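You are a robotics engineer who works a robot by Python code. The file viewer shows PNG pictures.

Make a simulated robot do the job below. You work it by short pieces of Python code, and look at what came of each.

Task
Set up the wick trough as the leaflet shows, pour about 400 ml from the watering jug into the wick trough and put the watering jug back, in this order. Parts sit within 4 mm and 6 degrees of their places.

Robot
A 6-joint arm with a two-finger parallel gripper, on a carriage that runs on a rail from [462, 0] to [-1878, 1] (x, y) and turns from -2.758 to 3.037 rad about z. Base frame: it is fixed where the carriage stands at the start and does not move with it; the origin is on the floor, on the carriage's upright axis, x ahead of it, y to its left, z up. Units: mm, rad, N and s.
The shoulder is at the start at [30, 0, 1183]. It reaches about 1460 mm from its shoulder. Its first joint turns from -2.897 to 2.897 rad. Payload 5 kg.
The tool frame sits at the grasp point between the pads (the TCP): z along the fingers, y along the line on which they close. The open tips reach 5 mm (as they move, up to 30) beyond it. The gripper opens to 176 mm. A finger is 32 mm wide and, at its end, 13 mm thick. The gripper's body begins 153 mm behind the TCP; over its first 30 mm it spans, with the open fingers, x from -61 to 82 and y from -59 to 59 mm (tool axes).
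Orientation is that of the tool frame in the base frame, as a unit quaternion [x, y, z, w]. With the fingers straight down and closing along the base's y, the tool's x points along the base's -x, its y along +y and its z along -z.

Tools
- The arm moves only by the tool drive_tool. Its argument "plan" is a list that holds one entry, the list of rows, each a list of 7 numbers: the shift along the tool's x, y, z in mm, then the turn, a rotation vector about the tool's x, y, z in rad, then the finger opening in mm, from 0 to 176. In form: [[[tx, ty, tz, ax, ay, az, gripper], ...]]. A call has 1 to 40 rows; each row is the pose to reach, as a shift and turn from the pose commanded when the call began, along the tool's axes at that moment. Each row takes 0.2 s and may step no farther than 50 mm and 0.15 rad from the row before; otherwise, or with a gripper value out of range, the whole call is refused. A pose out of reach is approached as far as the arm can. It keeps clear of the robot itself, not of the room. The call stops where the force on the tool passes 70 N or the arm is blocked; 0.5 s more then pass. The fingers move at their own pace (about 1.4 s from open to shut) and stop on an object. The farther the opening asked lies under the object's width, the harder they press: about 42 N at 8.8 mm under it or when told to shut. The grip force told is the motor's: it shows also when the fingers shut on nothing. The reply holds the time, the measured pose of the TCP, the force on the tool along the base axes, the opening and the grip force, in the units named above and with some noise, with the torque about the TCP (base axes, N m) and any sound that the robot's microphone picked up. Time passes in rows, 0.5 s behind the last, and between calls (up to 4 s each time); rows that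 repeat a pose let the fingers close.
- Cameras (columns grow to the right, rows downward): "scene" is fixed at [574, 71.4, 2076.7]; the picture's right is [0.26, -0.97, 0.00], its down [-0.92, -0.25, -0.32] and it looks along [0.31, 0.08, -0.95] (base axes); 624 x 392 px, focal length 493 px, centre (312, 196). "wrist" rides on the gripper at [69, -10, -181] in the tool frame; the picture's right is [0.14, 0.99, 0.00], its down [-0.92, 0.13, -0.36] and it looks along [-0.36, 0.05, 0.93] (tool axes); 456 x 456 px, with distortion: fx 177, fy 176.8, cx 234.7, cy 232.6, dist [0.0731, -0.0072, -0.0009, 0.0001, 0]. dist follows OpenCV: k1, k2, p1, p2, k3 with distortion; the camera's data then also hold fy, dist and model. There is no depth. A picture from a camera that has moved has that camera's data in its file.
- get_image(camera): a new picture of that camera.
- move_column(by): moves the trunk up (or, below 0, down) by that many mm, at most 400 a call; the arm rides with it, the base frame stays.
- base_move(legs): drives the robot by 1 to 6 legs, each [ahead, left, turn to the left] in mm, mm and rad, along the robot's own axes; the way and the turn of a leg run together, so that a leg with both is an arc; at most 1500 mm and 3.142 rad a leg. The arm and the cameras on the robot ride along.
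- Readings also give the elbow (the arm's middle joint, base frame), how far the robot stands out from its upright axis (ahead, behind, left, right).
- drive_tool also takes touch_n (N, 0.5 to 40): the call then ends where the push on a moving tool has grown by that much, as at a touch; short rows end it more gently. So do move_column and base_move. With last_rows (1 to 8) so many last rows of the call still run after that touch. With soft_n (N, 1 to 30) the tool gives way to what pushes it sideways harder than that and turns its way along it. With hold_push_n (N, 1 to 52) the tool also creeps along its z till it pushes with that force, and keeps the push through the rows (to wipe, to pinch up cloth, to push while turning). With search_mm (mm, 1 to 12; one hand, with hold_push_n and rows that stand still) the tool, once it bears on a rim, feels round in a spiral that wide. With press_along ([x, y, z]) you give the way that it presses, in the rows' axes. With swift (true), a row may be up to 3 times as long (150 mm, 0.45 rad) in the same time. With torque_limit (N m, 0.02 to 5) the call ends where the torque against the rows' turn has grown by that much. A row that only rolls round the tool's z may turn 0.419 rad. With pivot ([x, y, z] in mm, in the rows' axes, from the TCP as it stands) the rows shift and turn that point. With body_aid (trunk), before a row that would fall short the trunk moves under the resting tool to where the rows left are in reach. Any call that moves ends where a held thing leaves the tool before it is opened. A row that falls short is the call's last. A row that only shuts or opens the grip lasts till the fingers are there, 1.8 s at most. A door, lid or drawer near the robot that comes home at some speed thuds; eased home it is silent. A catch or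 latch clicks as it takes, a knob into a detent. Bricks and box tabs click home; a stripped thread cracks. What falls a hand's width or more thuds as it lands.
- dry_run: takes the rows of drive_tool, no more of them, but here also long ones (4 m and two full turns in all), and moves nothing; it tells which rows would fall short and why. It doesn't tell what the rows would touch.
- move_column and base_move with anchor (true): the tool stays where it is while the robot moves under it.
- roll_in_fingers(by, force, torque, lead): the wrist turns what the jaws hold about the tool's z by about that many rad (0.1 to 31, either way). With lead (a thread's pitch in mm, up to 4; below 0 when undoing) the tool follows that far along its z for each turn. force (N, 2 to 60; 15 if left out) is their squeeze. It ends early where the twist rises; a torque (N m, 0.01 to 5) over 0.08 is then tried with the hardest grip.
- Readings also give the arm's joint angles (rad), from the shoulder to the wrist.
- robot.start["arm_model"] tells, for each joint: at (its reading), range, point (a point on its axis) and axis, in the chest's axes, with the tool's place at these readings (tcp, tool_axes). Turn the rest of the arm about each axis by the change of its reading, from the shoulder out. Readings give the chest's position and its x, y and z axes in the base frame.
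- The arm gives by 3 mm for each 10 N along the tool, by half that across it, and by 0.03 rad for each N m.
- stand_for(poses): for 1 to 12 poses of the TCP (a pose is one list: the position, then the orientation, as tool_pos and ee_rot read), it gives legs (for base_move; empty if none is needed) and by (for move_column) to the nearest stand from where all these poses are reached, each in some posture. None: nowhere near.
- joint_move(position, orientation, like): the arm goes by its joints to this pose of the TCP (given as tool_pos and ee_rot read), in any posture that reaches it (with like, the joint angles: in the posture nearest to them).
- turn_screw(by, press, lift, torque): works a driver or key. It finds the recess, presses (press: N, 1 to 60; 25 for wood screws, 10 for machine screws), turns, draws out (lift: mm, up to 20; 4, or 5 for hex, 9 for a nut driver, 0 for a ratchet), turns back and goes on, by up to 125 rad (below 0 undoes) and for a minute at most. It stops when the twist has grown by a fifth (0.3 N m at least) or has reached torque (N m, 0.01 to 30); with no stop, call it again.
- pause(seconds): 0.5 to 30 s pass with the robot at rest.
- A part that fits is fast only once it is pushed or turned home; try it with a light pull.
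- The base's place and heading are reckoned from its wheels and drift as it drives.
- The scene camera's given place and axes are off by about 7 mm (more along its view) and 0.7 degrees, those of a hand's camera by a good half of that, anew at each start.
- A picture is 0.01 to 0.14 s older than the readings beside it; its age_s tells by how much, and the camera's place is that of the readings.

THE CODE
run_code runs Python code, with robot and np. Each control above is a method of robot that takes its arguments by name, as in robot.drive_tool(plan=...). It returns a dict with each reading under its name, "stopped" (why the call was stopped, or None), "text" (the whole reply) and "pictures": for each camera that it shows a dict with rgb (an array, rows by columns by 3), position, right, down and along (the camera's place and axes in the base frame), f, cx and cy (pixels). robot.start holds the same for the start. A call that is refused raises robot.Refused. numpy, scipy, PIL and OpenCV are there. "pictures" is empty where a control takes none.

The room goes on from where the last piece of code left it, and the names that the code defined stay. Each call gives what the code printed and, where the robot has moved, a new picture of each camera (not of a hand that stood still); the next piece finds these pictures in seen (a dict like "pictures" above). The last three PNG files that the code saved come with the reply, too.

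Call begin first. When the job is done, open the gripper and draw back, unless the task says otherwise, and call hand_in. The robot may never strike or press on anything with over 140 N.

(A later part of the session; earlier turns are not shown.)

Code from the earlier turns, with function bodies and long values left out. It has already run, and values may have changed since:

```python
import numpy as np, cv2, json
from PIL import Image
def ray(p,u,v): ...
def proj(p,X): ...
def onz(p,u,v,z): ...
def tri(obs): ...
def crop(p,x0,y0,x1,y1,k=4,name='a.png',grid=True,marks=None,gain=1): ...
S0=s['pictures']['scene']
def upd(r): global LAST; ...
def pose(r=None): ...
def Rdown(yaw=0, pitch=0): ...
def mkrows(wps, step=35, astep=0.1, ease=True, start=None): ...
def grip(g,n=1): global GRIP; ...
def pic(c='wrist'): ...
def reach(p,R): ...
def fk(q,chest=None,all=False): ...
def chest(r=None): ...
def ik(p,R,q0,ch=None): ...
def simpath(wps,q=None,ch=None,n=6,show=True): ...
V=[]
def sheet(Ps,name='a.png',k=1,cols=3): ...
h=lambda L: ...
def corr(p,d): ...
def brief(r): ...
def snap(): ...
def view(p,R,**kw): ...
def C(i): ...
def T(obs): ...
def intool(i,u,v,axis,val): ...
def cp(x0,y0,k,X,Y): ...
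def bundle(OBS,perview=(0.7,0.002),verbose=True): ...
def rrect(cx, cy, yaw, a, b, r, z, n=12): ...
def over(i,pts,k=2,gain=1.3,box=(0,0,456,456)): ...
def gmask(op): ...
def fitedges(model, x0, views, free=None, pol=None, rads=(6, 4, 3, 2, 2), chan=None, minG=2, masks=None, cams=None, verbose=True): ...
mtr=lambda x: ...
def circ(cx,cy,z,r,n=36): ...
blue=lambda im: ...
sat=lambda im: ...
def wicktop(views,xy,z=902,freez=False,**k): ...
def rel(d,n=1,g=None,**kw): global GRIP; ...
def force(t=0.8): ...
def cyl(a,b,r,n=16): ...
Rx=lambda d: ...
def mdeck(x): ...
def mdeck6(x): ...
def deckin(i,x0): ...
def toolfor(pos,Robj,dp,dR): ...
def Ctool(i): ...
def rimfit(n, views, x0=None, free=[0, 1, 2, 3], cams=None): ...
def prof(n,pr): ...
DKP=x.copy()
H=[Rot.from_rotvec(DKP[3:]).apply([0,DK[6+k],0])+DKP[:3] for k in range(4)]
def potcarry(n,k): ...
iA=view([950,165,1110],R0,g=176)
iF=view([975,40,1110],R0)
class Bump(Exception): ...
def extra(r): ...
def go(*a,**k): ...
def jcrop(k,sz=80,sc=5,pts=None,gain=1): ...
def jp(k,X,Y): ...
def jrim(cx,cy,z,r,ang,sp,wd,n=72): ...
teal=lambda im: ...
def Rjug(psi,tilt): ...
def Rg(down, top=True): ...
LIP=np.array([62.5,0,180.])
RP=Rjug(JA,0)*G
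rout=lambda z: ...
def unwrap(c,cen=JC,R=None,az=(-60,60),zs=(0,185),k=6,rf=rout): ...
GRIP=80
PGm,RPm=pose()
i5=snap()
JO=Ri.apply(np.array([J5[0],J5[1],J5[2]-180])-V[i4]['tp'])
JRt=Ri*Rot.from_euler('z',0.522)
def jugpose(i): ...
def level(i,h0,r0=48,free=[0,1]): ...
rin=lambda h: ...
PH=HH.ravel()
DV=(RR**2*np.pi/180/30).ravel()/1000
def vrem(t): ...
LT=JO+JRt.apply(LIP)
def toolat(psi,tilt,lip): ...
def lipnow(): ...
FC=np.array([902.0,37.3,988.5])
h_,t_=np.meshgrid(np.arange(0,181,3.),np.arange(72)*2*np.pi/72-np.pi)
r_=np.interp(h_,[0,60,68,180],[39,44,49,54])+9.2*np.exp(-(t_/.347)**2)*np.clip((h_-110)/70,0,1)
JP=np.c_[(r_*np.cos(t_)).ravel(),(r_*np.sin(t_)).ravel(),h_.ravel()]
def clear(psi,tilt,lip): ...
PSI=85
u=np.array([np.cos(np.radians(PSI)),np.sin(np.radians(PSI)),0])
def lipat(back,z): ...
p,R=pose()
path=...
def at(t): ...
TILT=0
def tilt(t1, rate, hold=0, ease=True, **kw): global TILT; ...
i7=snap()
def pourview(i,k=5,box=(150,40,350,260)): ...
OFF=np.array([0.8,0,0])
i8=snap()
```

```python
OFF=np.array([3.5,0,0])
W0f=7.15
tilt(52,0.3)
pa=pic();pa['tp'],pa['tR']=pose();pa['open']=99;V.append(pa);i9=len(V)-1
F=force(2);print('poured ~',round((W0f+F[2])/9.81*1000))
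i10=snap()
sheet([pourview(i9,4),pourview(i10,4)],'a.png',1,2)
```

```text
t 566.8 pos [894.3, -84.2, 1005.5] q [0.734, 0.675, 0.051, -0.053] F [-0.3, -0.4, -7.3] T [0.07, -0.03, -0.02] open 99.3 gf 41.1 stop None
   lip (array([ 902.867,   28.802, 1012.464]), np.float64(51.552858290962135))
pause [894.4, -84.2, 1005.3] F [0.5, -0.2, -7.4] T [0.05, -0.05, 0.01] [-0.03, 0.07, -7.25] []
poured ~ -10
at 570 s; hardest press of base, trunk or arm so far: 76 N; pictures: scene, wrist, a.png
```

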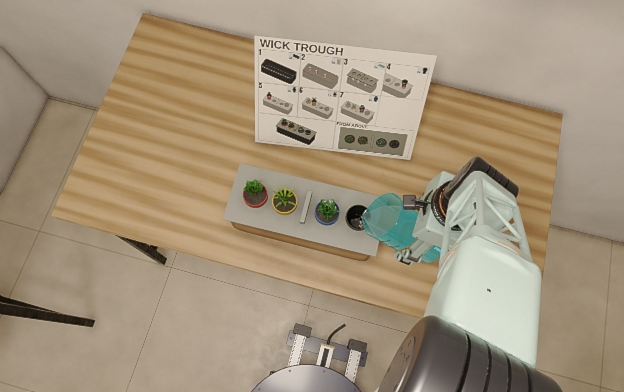

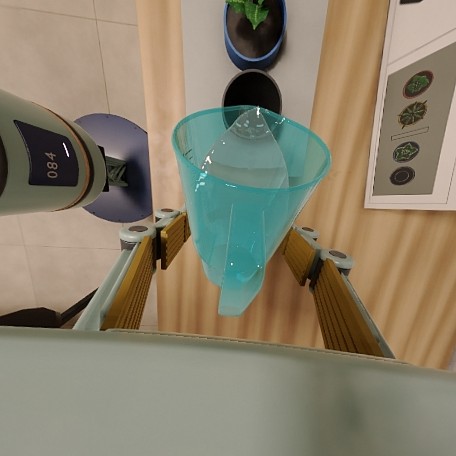

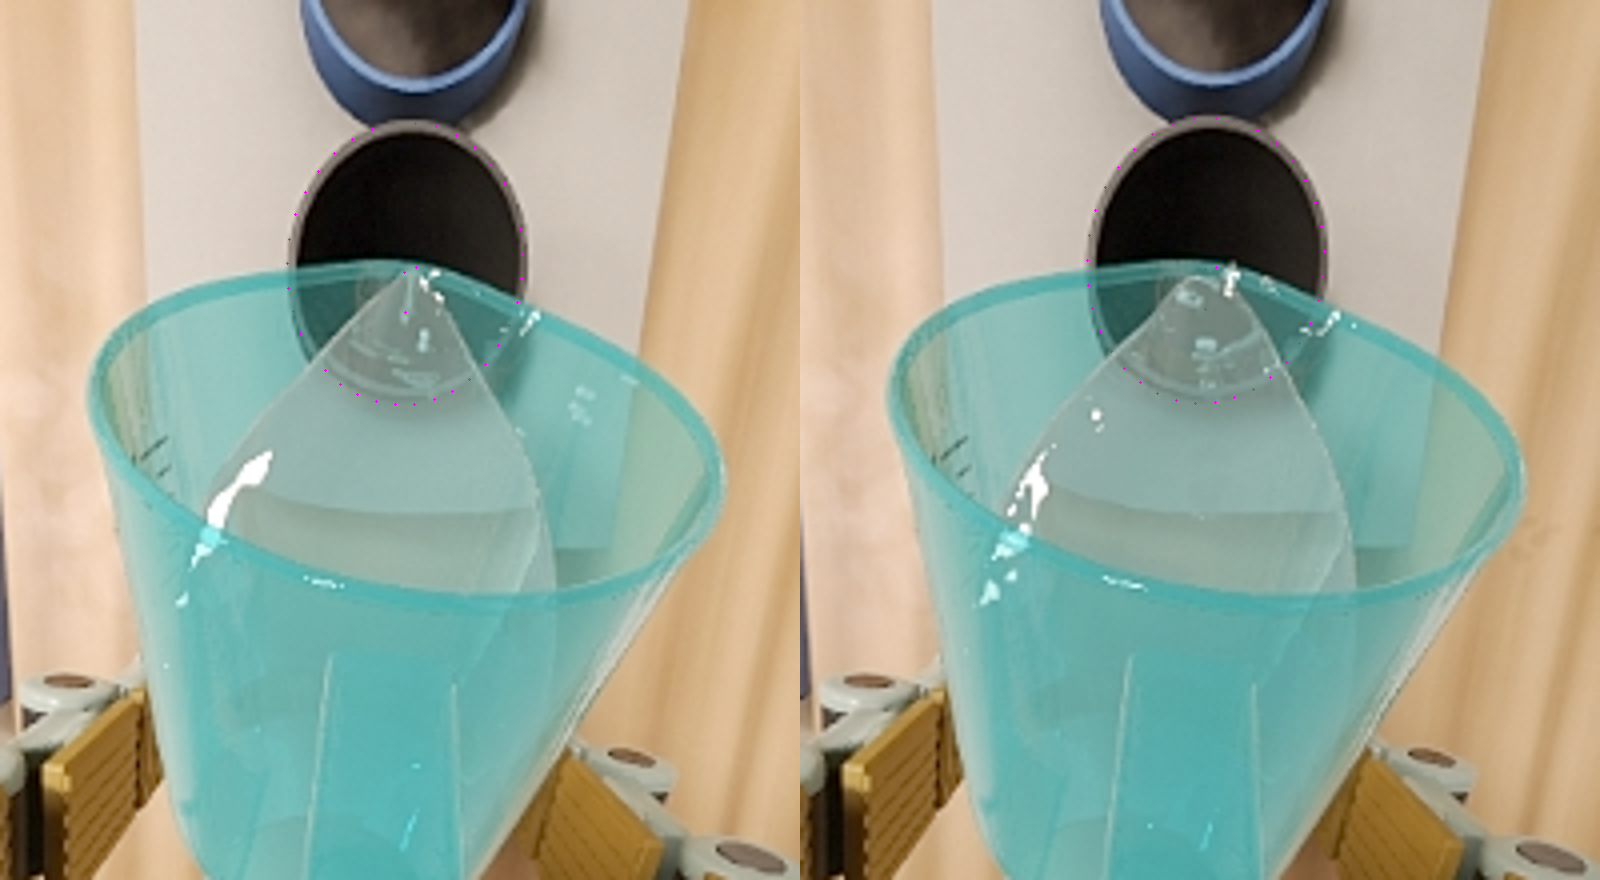

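```python
def qpic():
    pa=pic();pa['tp'],pa['tR']=pose();pa['open']=99;V.append(pa);return len(V)-1
W0f=7.17
tilt(55,0.25)
ia=qpic()
tilt(58,0.25)
ib=qpic();Sb=pic('scene')
for k in range(2):
    F=force(2);print('poured ~',round((W0f+F[2])/9.81*1000))
ic=qpic()
sheet([pourview(k,4,(170,40,330,200)) for k in (ia,ib,ic)],'a.png',1,3)
crop(Sb,320,180,420,260,9,'b.png')
```

```text
t 576.9 pos [896.3, -83.1, 1011.5] q [0.737, 0.674, 0.028, -0.036] F [0.0, 1.3, -7.4] T [0.02, -0.01, 0.01] open 99.3 gf 40.5 stop None
   lip (array([ 905.454,   30.069, 1012.002]), np.float64(54.81920480917445))
t 580.2 pos [893.9, -82.9, 1012.6] q [0.741, 0.671, 0.013, -0.012] F [0.0, 0.2, -6.3] T [0.02, -0.02, -0.02] open 99.3 gf 40.1 stop None
   lip (array([ 904.219,   30.026, 1006.894]), np.float64(57.94885651404803))
pause [893.8, -82.9, 1012.7] F [0.0, 0.5, -6.2] T [0.04, -0.01, 0.0] [0.28, 0.07, -6.4] []
poured ~ 78
pause [893.8, -82.9, 1012.7] F [-0.8, -0.4, -5.5] T [0.06, 0.01, 0.0] [0.04, -0.09, -6.29] []
poured ~ 90
at 585 s; hardest press of base, trunk or arm so far: 76 N; pictures: scene, wrist, a.png, b.png
```

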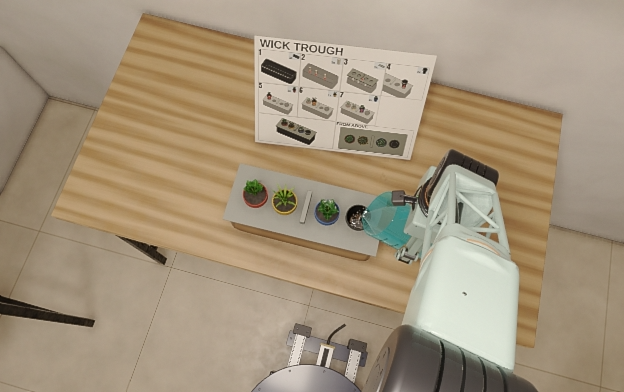

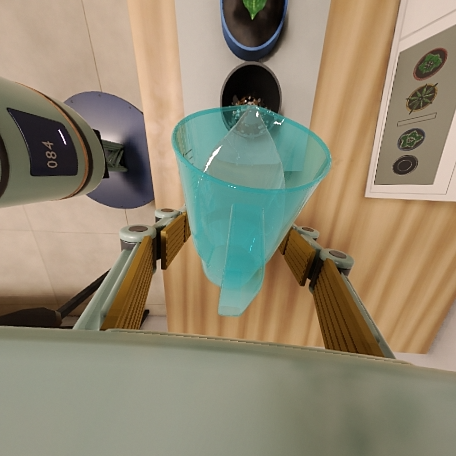

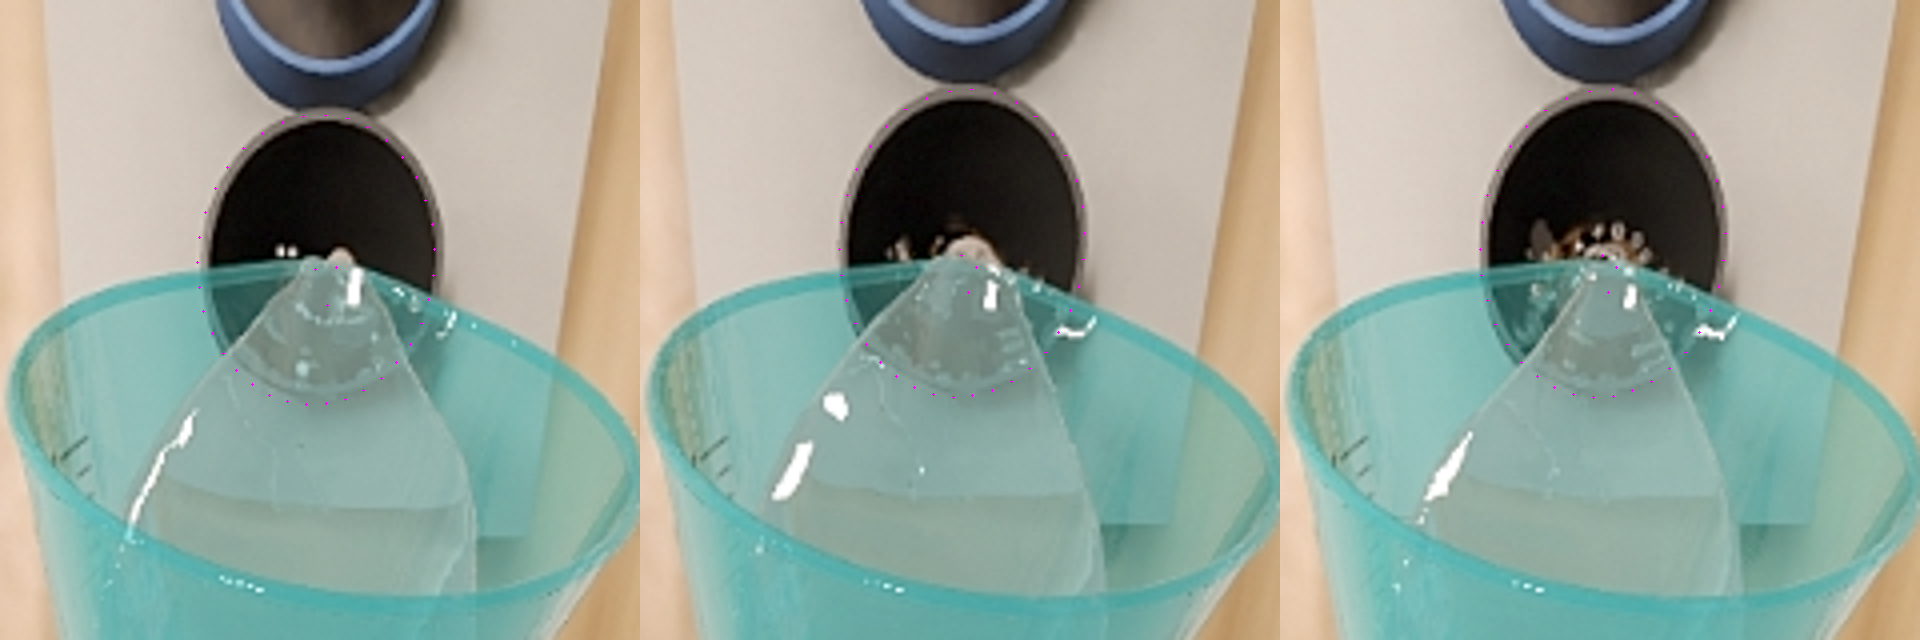

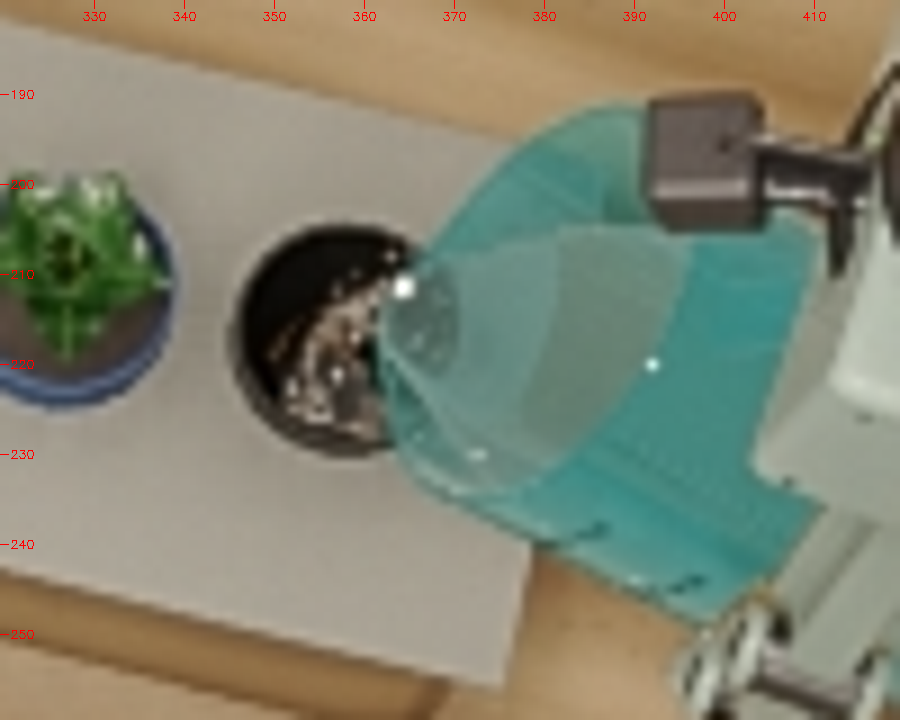

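```python
OFF=np.array([2.5,0.5,0.5])
tilt(62,0.25)
ia=qpic()
tilt(66,0.25)
ib=qpic();Sb=pic('scene')
for k in range(3):
    F=force(2);print('poured ~',round((W0f+F[2])/9.81*1000))
ic=qpic()
sheet([pourview(k,4,(170,30,330,190)) for k in (ia,ib,ic)],'a.png',1,3)
crop(Sb,320,180,420,260,9,'b.png')
```

```text
t 592.4 pos [896.5, -84.3, 1024.8] q [0.738, 0.674, -0.017, 0.008] F [-0.4, -0.6, -5.9] T [0.03, 0.02, -0.03] open 99.3 gf 41.1 stop None
   lip (array([ 905.671,   28.029, 1011.04 ]), np.float64(62.031255882303675))
t 596.7 pos [894.2, -79.5, 1029.8] q [0.738, 0.673, -0.041, 0.031] F [-0.5, -0.2, -6.0] T [0.03, -0.01, 0.01] open 99.3 gf 40.5 stop None
   lip (array([ 903.415,   31.658, 1008.582]), np.float64(65.84095448093383))
pause [894.3, -79.5, 1029.8] F [-1.6, 0.7, -5.1] T [0.05, -0.03, 0.03] [-0.06, -0.02, -4.71] []
poured ~ 251
pause [894.3, -79.5, 1029.9] F [1.4, -0.4, -3.3] T [0.04, 0.0, -0.03] [0.19, 0.08, -4.39] []
poured ~ 283
pause [894.3, -79.5, 1029.9] F [0.0, 0.5, -4.8] T [0.1, 0.0, -0.03] [-0.03, -0.06, -4.49] []
poured ~ 273
at 603 s; hardest press of base, trunk or arm so far: 76 N; pictures: scene, wrist, a.png, b.png
```

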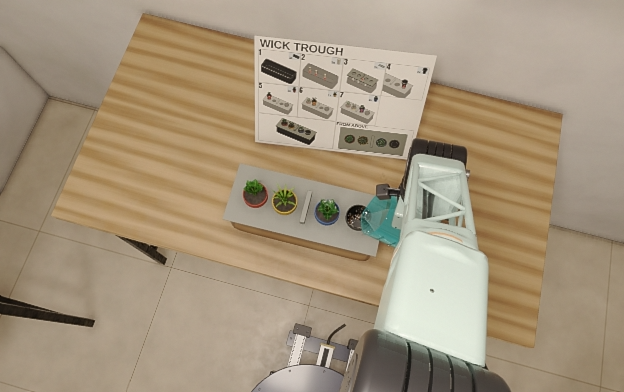

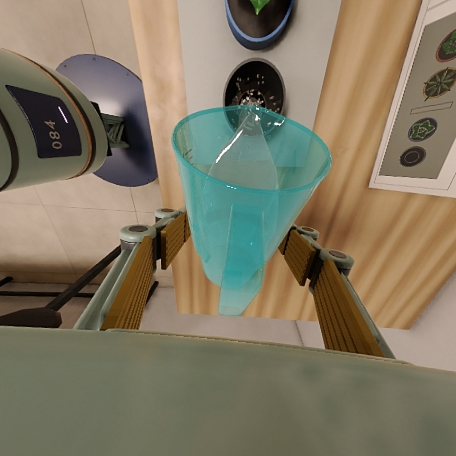

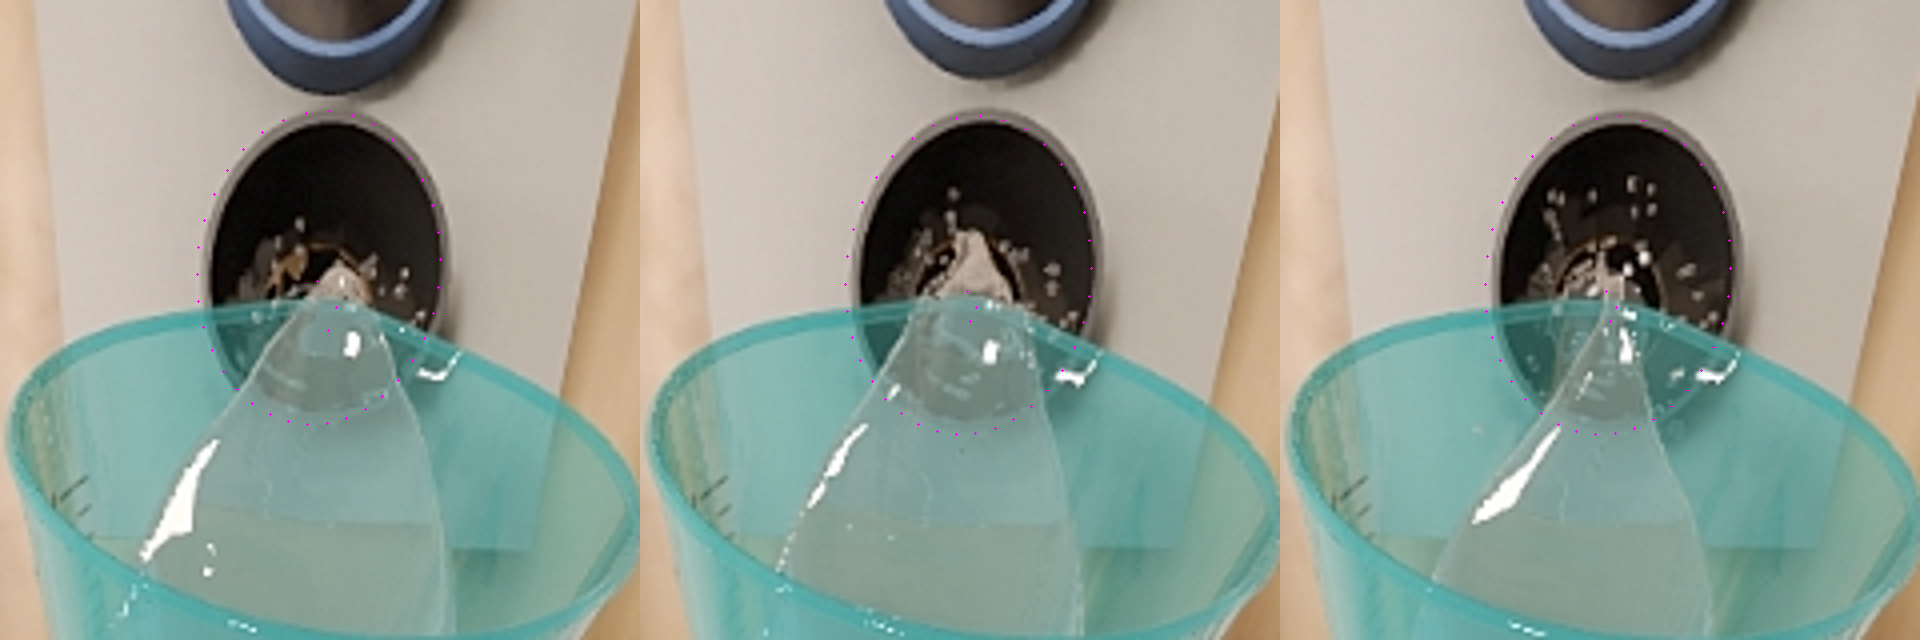

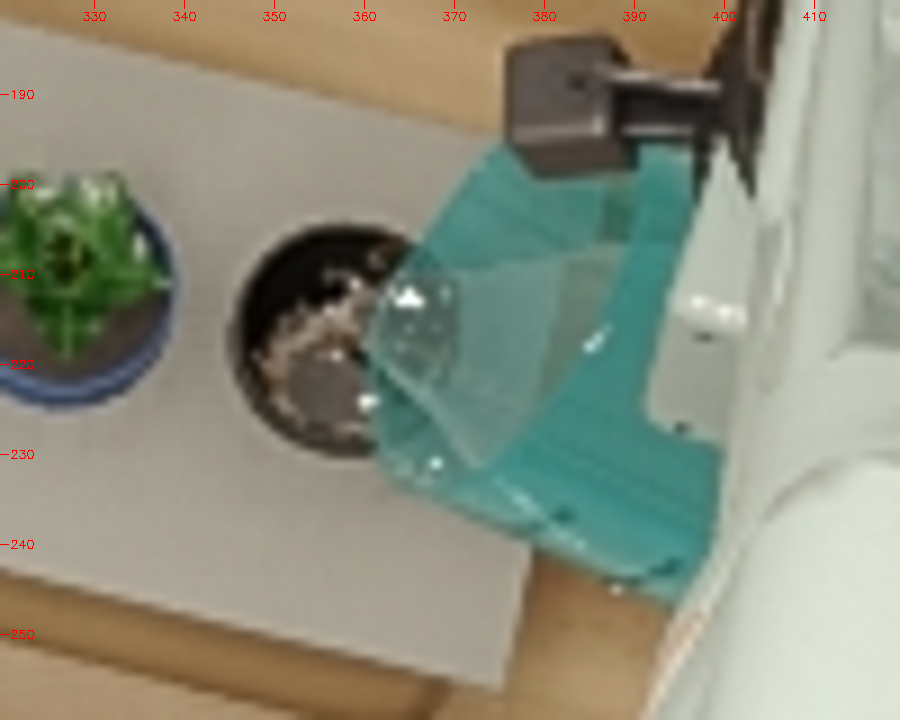

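```python
F=force(2);print('poured ~',round((W0f+F[2])/9.81*1000))
OFF=np.array([3.5,0,0.5])
tilt(70,0.2)
ib=qpic()
for k in range(3):
    F=force(2.5);print('poured ~',round((W0f+F[2])/9.81*1000))
ic=qpic()
sheet([pourview(k,4,(170,30,330,190)) for k in (ib,ic)],'a.png',1,2)
```

```text
pause [894.3, -79.5, 1029.9] F [0.0, -0.2, -4.0] T [0.08, -0.01, 0.01] [-0.08, 0.18, -4.15] []
poured ~ 308
t 613.9 pos [895.1, -80.6, 1034.3] q [0.735, 0.673, -0.068, 0.057] F [-0.4, 0.5, -3.2] T [0.01, -0.03, -0.01] open 99.3 gf 40.3 stop None
   lip (array([ 903.69 ,   28.698, 1004.779]), np.float64(70.14015494277857))
pause [895.1, -80.4, 1034.4] F [0.0, 0.6, -4.0] T [0.06, 0.02, 0.01] [0.06, -0.16, -3.65] []
poured ~ 359
pause [895.1, -80.4, 1034.5] F [-0.2, 0.6, -3.5] T [0.04, -0.01, 0.02] [0.02, 0.12, -3.34] []
poured ~ 390
pause [895.1, -80.4, 1034.5] F [-0.1, -0.4, -4.2] T [0.03, 0.02, 0.02] [0.03, 0.04, -3.39] []
poured ~ 385
at 622 s; hardest press of base, trunk or arm so far: 76 N; pictures: scene, wrist, a.png
```

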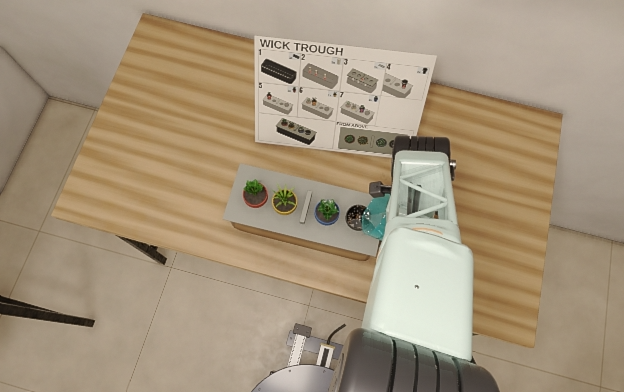

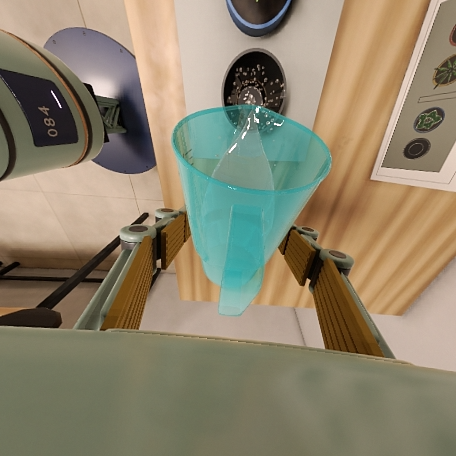

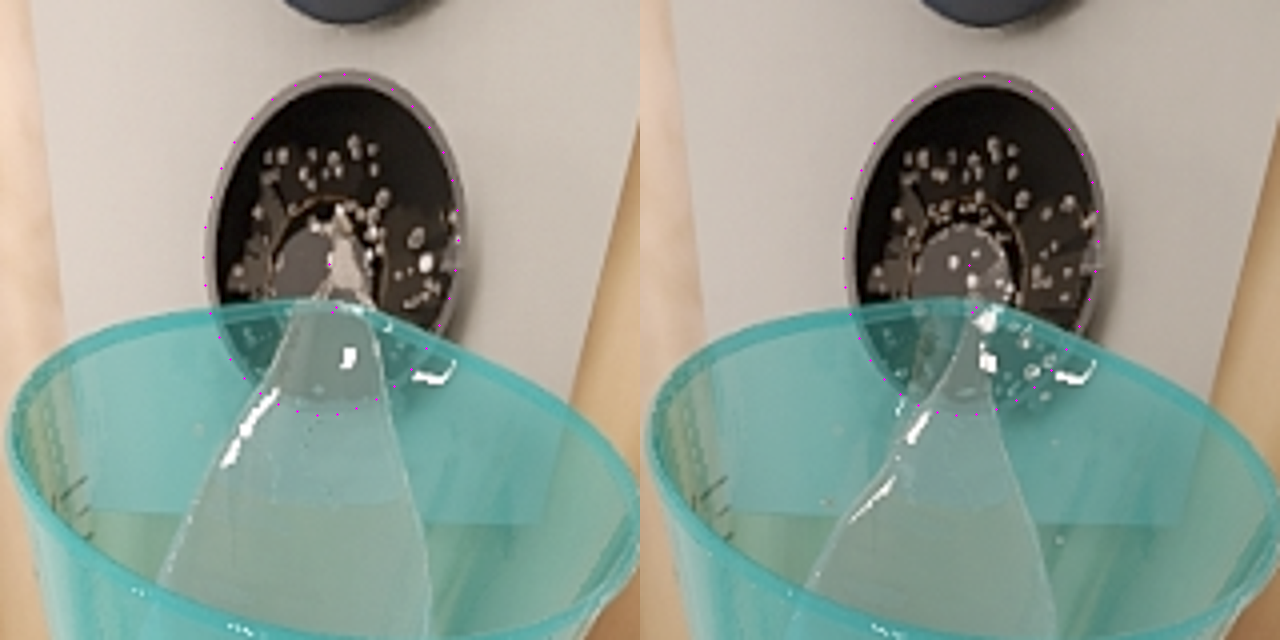

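```python
F=force(1.5);print('poured ~',round((W0f+F[2])/9.81*1000))
OFF=np.array([2.5,0.5,2])
tilt(52,0.8)
F=force(8);print('poured ~',round((W0f+F[2])/9.81*1000))
ia=qpic()
OFF=np.array([1,0,2])
tilt(0,1.6)
F=force(8);print('poured ~',round((W0f+F[2])/9.81*1000))
iu=snap()
sheet([pourview(ia,5,(160,40,340,300)),crop(V[iu],160,40,340,300,5,None)],'a.png',1,2)
```

```text
pause [895.1, -80.4, 1034.5] F [-0.1, -0.1, -3.1] T [0.07, 0.01, -0.01] [0.05, -0.07, -3.07] []
poured ~ 418
t 632.8 pos [895.5, -84.4, 1008.6] q [0.735, 0.675, 0.047, -0.047] F [1.1, 0.7, -4.1] T [0.0, 0.02, 0.0] open 99.3 gf 40.0 stop None
   lip (array([ 904.228,   28.677, 1013.965]), np.float64(52.360414886340216))
pause [895.4, -84.4, 1008.8] F [-0.3, -0.4, -3.7] T [0.02, 0.01, 0.0] [-0.04, 0.0, -3.24] []
poured ~ 401
t 648.2 pos [885.7, -155.7, 1027.3] q [0.639, 0.585, 0.365, -0.34] F [0.0, 0.7, -2.5] T [-0.03, 0.0, 0.01] open 99.3 gf 40.8 stop None
   lip (array([ 890.96 ,  -90.718, 1120.257]), np.float64(0.12016563245680598))
pause [885.7, -155.7, 1027.3] F [-0.3, 0.2, -2.8] T [-0.01, 0.03, 0.01] [-0.01, 0.01, -3.23] []
poured ~ 402
at 657 s; hardest press of base, trunk or arm so far: 76 N; pictures: scene, wrist, a.png
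```

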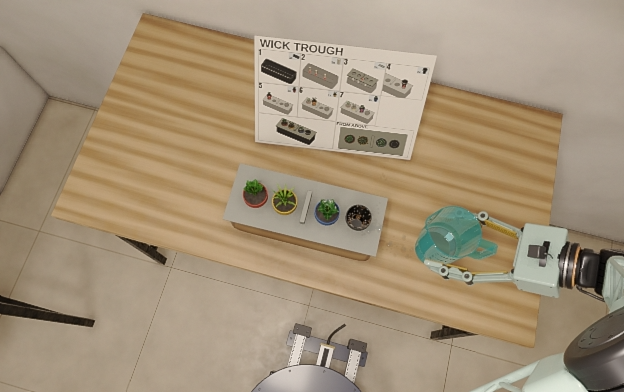

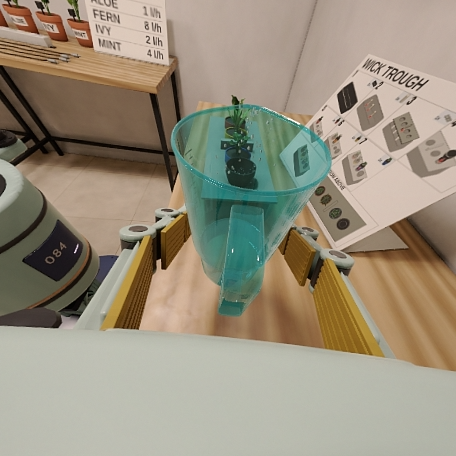

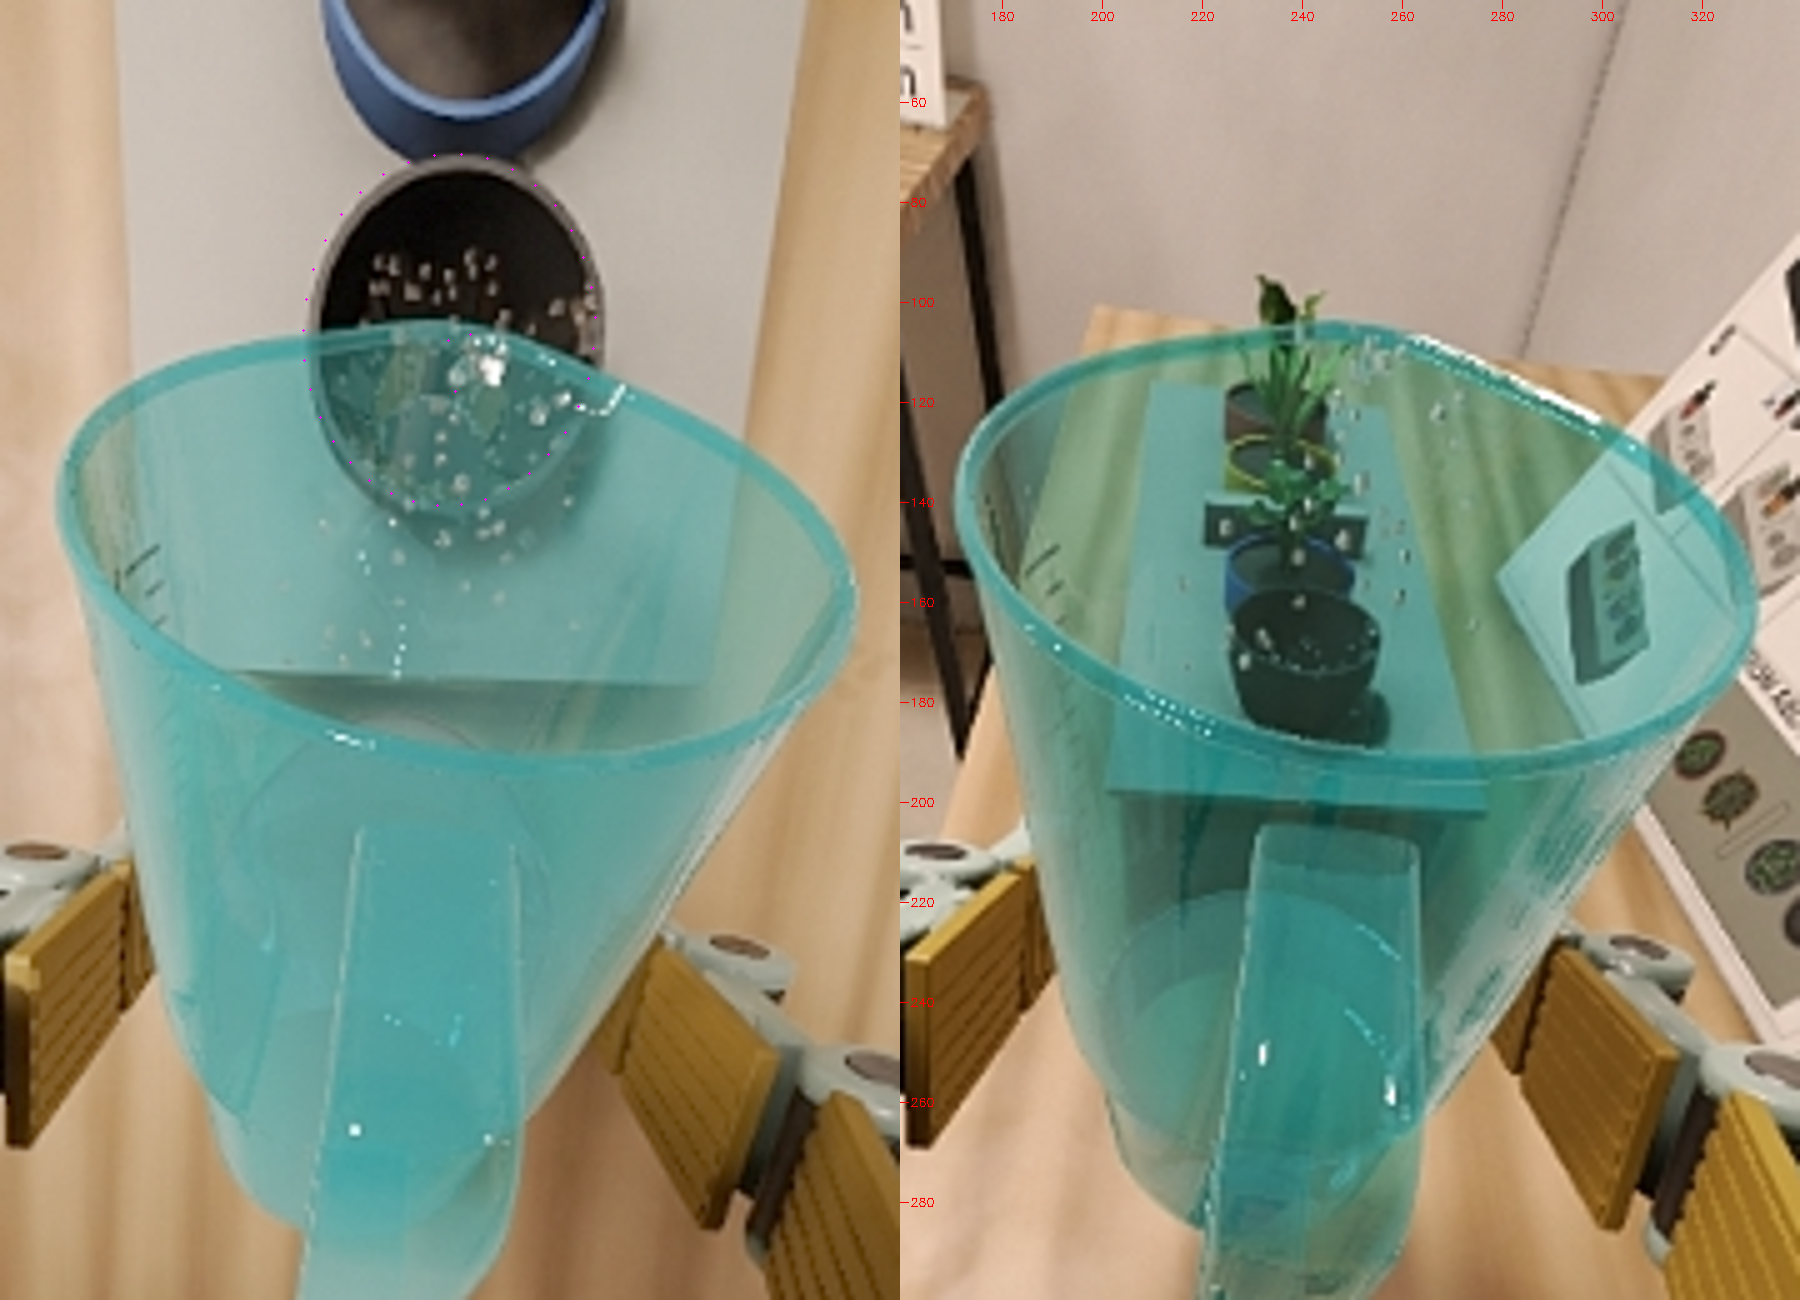

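```python
go(PGm+[0,0,95],RPm,step=12,astep=0.04)
go(PGm+[0,0,14],RPm,step=10,fine=2)
F=force(4);print('poured ~',round((7.14+F[2])/9.81*1000))
iv=snap()
for k in (iu,iv):
    x,L=level(k,58,41);print(x,'left ml',DV[PH<x[0]].sum(),'poured',DV[PH<112.9].sum()-DV[PH<x[0]].sum())
sheet([over(Ctool(iv),L,7,1,(180,170,310,310)),crop(V[i5],180,170,310,310,7,None)],'a.png',1,2)
```

```text
t 662.3 pos [1131.6, -269.3, 1030.8] q [0.835, 0.223, 0.485, -0.136] F [0.0, -1.0, -3.8] T [0.0, -0.06, -0.06] open 99.3 gf 40.6 stop None
t 665.9 pos [1130.8, -268.7, 947.5] q [0.836, 0.224, 0.482, -0.133] F [0.2, -1.5, -2.4] T [-0.01, -0.01, 0.02] open 99.3 gf 40.2 stop None
pause [1130.9, -268.6, 947.7] F [0.7, 0.3, -3.4] T [0.0, 0.0, 0.01] [-0.03, -0.04, -3.11] []
poured ~ 411
fit [56.48  40.899] n 38 med|res| 0.66
[56.48  40.899] left ml 248.22628014881315 poured 382.6254722446492
fit [57.587 40.598] n 62 med|res| 0.31
[57.587 40.598] left ml 258.6666508180645 poured 372.1851015753978
at 670 s; hardest press of base, trunk or arm so far: 76 N; pictures: scene, wrist, a.png
```

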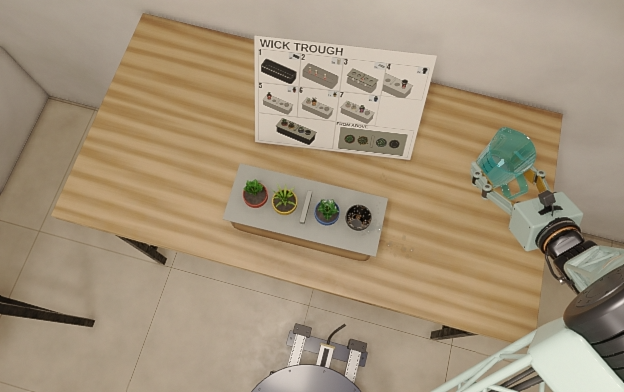

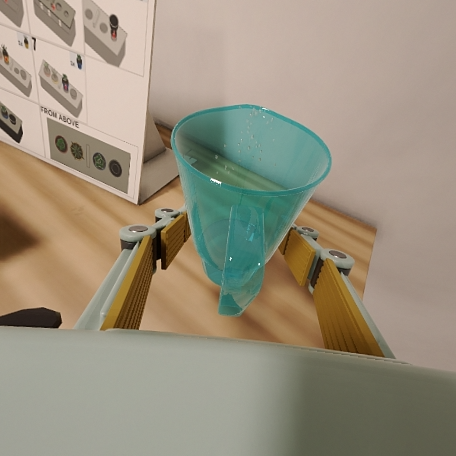

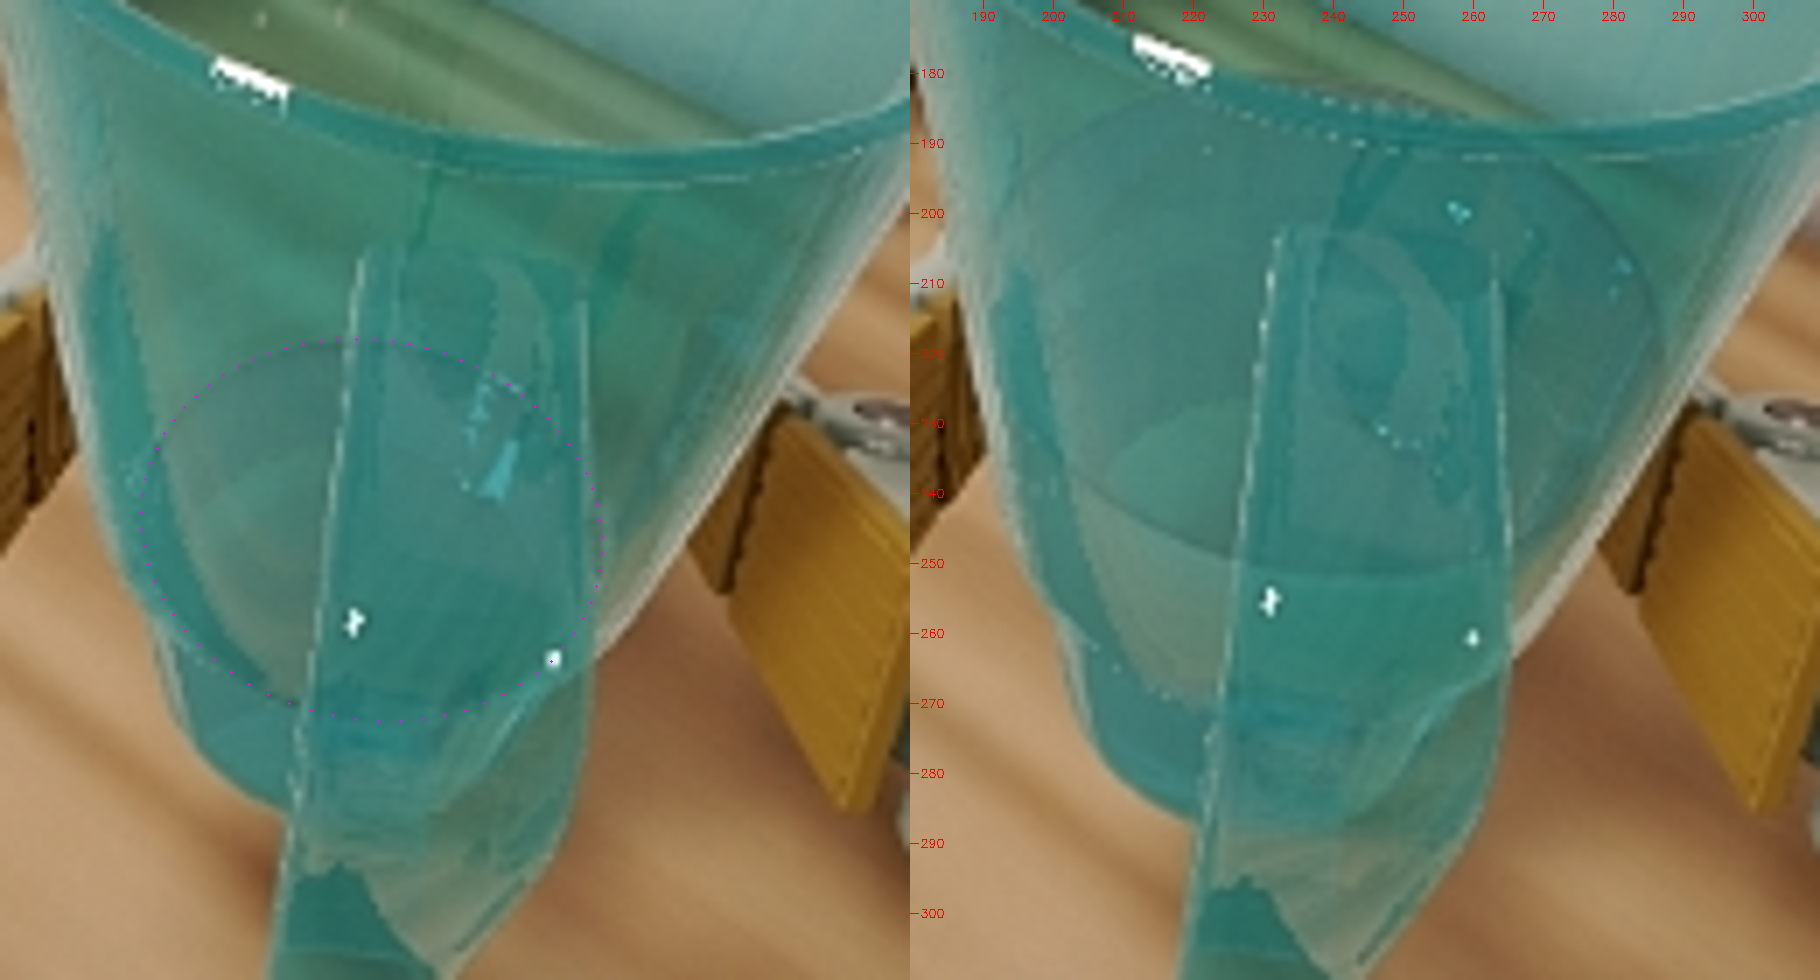

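```python
go(PGm+[0,0,-6],RPm,step=1.2,ease=False,touch_n=4);F=force()
if F[2]<-1:
    rel([0,0,-1.0]);force()
```

```text
t 673.8 pos [1131.7, -267.0, 935.0] q [0.836, 0.224, 0.482, -0.133] F [-0.4, 0.0, -3.1] T [-0.02, -0.02, 0.02] open 99.3 gf 40.9 stop stopped in row 14: the force on the tool changed by as much as was asked; the commanded pose now lies on the row's line, as far along as the tool got
    stopped in row 14: the force on the tool changed by as much as was asked; the commanded pose now lies on the row's line, as far along as the tool got
pause [1131.7, -267.1, 935.1] F [0.2, 0.4, -3.4] T [0.01, 0.02, -0.01] [0.28, -0.09, -3.43] []
t 675.0 pos [1131.2, -267.3, 934.9] q [0.836, 0.223, 0.483, -0.132] F [0.7, 0.7, 2.2] T [-0.03, 0.01, -0.04] open 99.3 gf 39.6 stop None
pause [1130.2, -268.4, 936.5] F [1.5, 0.7, 2.0] T [-0.05, 0.05, 0.01] [1.25, 0.69, 2.57] []
at 676 s; hardest press of base, trunk or arm so far: 76 N; pictures: scene, wrist
```

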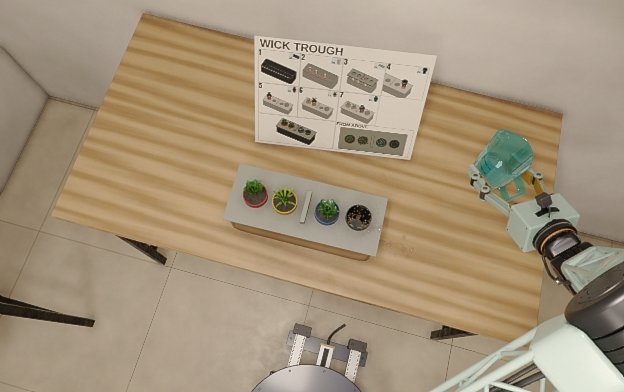

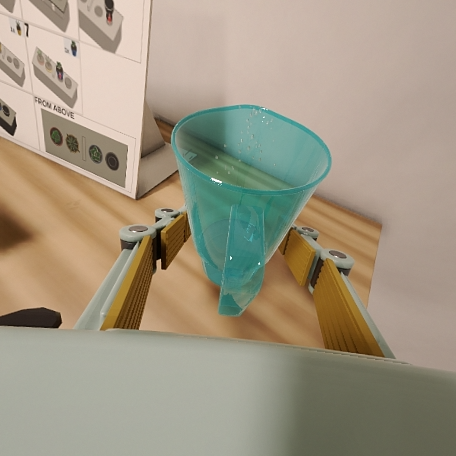

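```python
rows=[[0,0,0,0,0,0,g] for g in (92,98,104,112,125,150,150,150)]
GRIP=150;r=upd(robot.drive_tool(plan=[rows]));brief(r)
p,_=pose()
go(p-RP.apply([0,0,140]),RP,step=10)
go(p-RP.apply([0,0,220])+[0,0,40],RP,step=15,g=176)
go([900,-330,1150],Rdown(-150.4),step=15,astep=0.06)
Sc=pic('scene')
go([900,-300,1150],Rdown(-60),step=20)
j1=view([930,-90,1080],Rdown(0),step=20)
j2=view([950,165,1130],Rdown(0),step=20)
x=fitedges(mdeck6,DKP,[j2],pol=[0,0,0,0,0],rads=(3,2,2),chan=blue)
sheet([crop(V[j1],140,70,420,250,6,None),over(j2,np.vstack([mdeck6(x)[0]]+[circ(*H[k][:2],973.5,29.5) for k in range(3)]+[circ(*H[3][:2],989,29.5)]),6,1.1,(90,60,370,240))],'a.png',1,1)
sheet([crop(S0,330,110,560,280,4,None),crop(Sc,330,110,560,280,4,None)],'b.png',1,2)
```

```text
t 679.0 pos [1130.6, -268.2, 936.2] q [0.837, 0.224, 0.482, -0.132] F [0.3, -0.4, 0.1] T [0.03, -0.01, 0.02] open 149.6 gf 0.2 stop None
t 682.8 pos [1025.5, -328.0, 1004.9] q [0.837, 0.223, 0.483, -0.13] F [0.2, 0.2, -0.1] T [0.04, -0.02, 0.0] open 149.6 gf 0.0 stop None
t 685.1 pos [965.1, -359.9, 1085.1] q [0.838, 0.22, 0.483, -0.126] F [-0.9, -0.2, -0.6] T [0.03, 0.01, 0.03] open 175.9 gf 0.0 stop None
t 689.5 pos [898.9, -332.3, 1151.1] q [0.967, 0.254, 0.005, 0.0] F [-0.2, 0.4, 0.3] T [0.05, -0.08, 0.04] open 175.9 gf 0.1 stop None
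t 693.3 pos [901.2, -300.1, 1149.5] q [0.498, 0.867, -0.003, -0.002] F [-0.1, 0.4, -0.5] T [0.01, -0.03, 0.03] open 175.9 gf 0.0 stop None
view 102 [ 928.   -89.6 1079.2]
view 103 [ 951.5  166.  1130.5]
fit [901.916 161.359 957.183  -0.006  -0.003   0.019] n 180 med|res| 0.26
at 701 s; hardest press of base, trunk or arm so far: 76 N; pictures: scene, wrist, b.png
```

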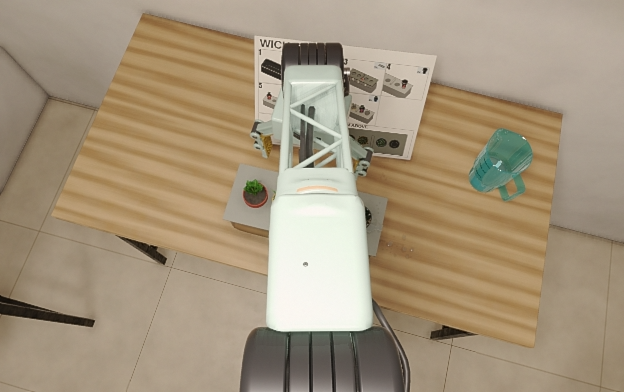

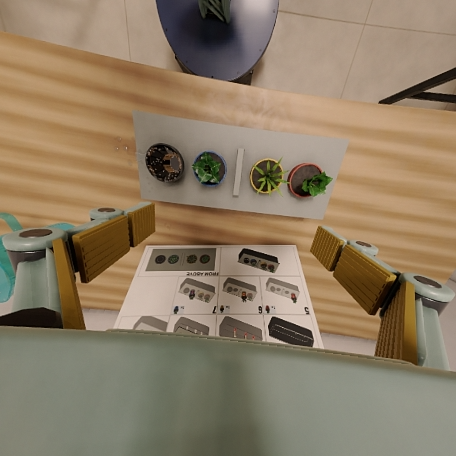

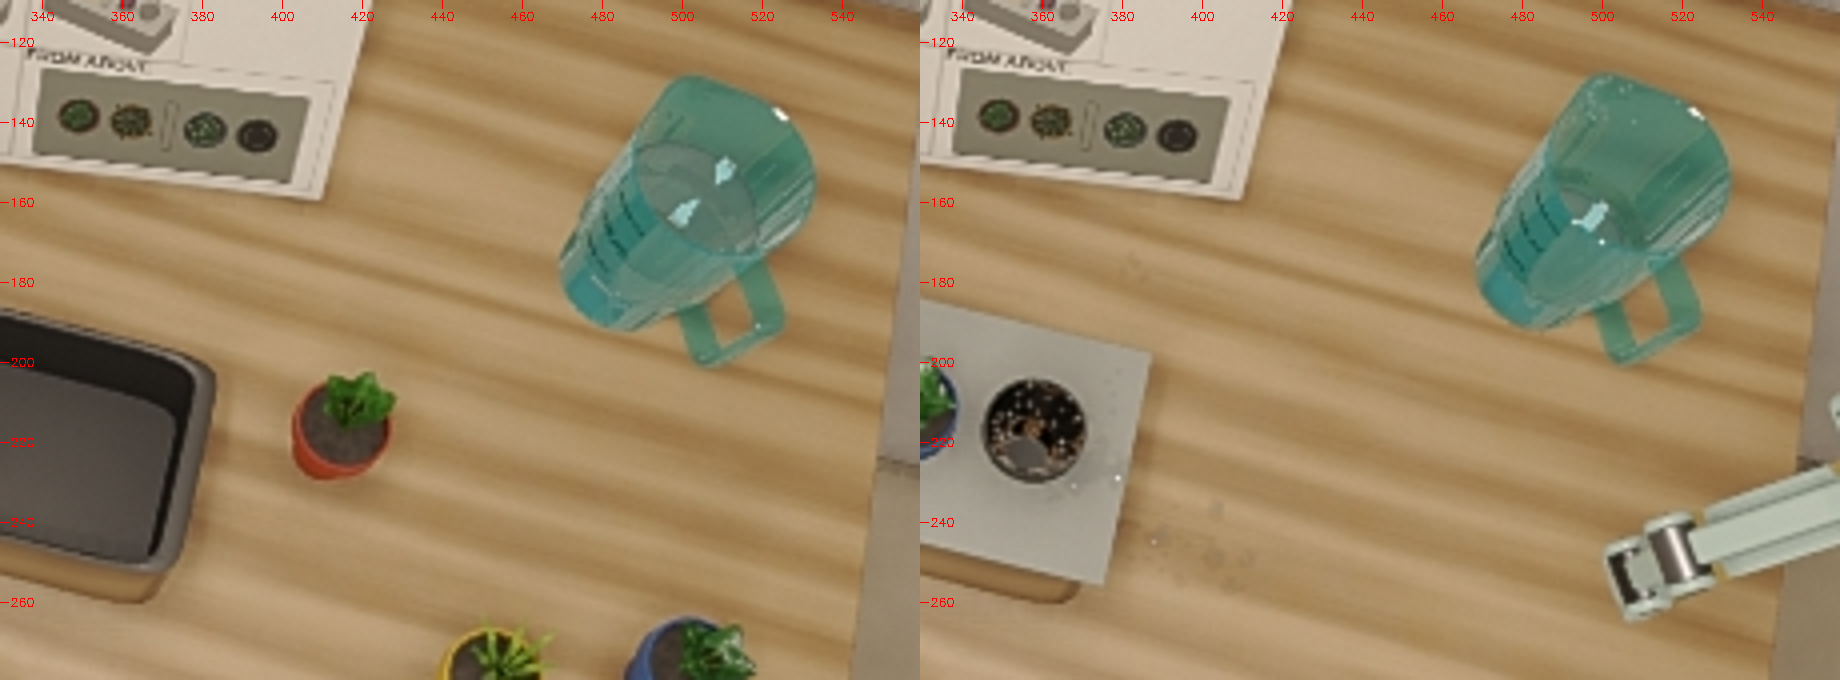

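```python
crop(V[j1],170,90,400,240,6,'a.png')
Image.fromarray(over(j2,np.vstack([mdeck6(x)[0]]+[circ(*H[k][:2],973.5,29.5) for k in range(3)]+[circ(*H[3][:2],989,29.5)]),6,1.1,(100,95,360,230))).save('b.png')
```

```text
at 701 s; hardest press of base, trunk or arm so far: 76 N; pictures: a.png, b.png
```

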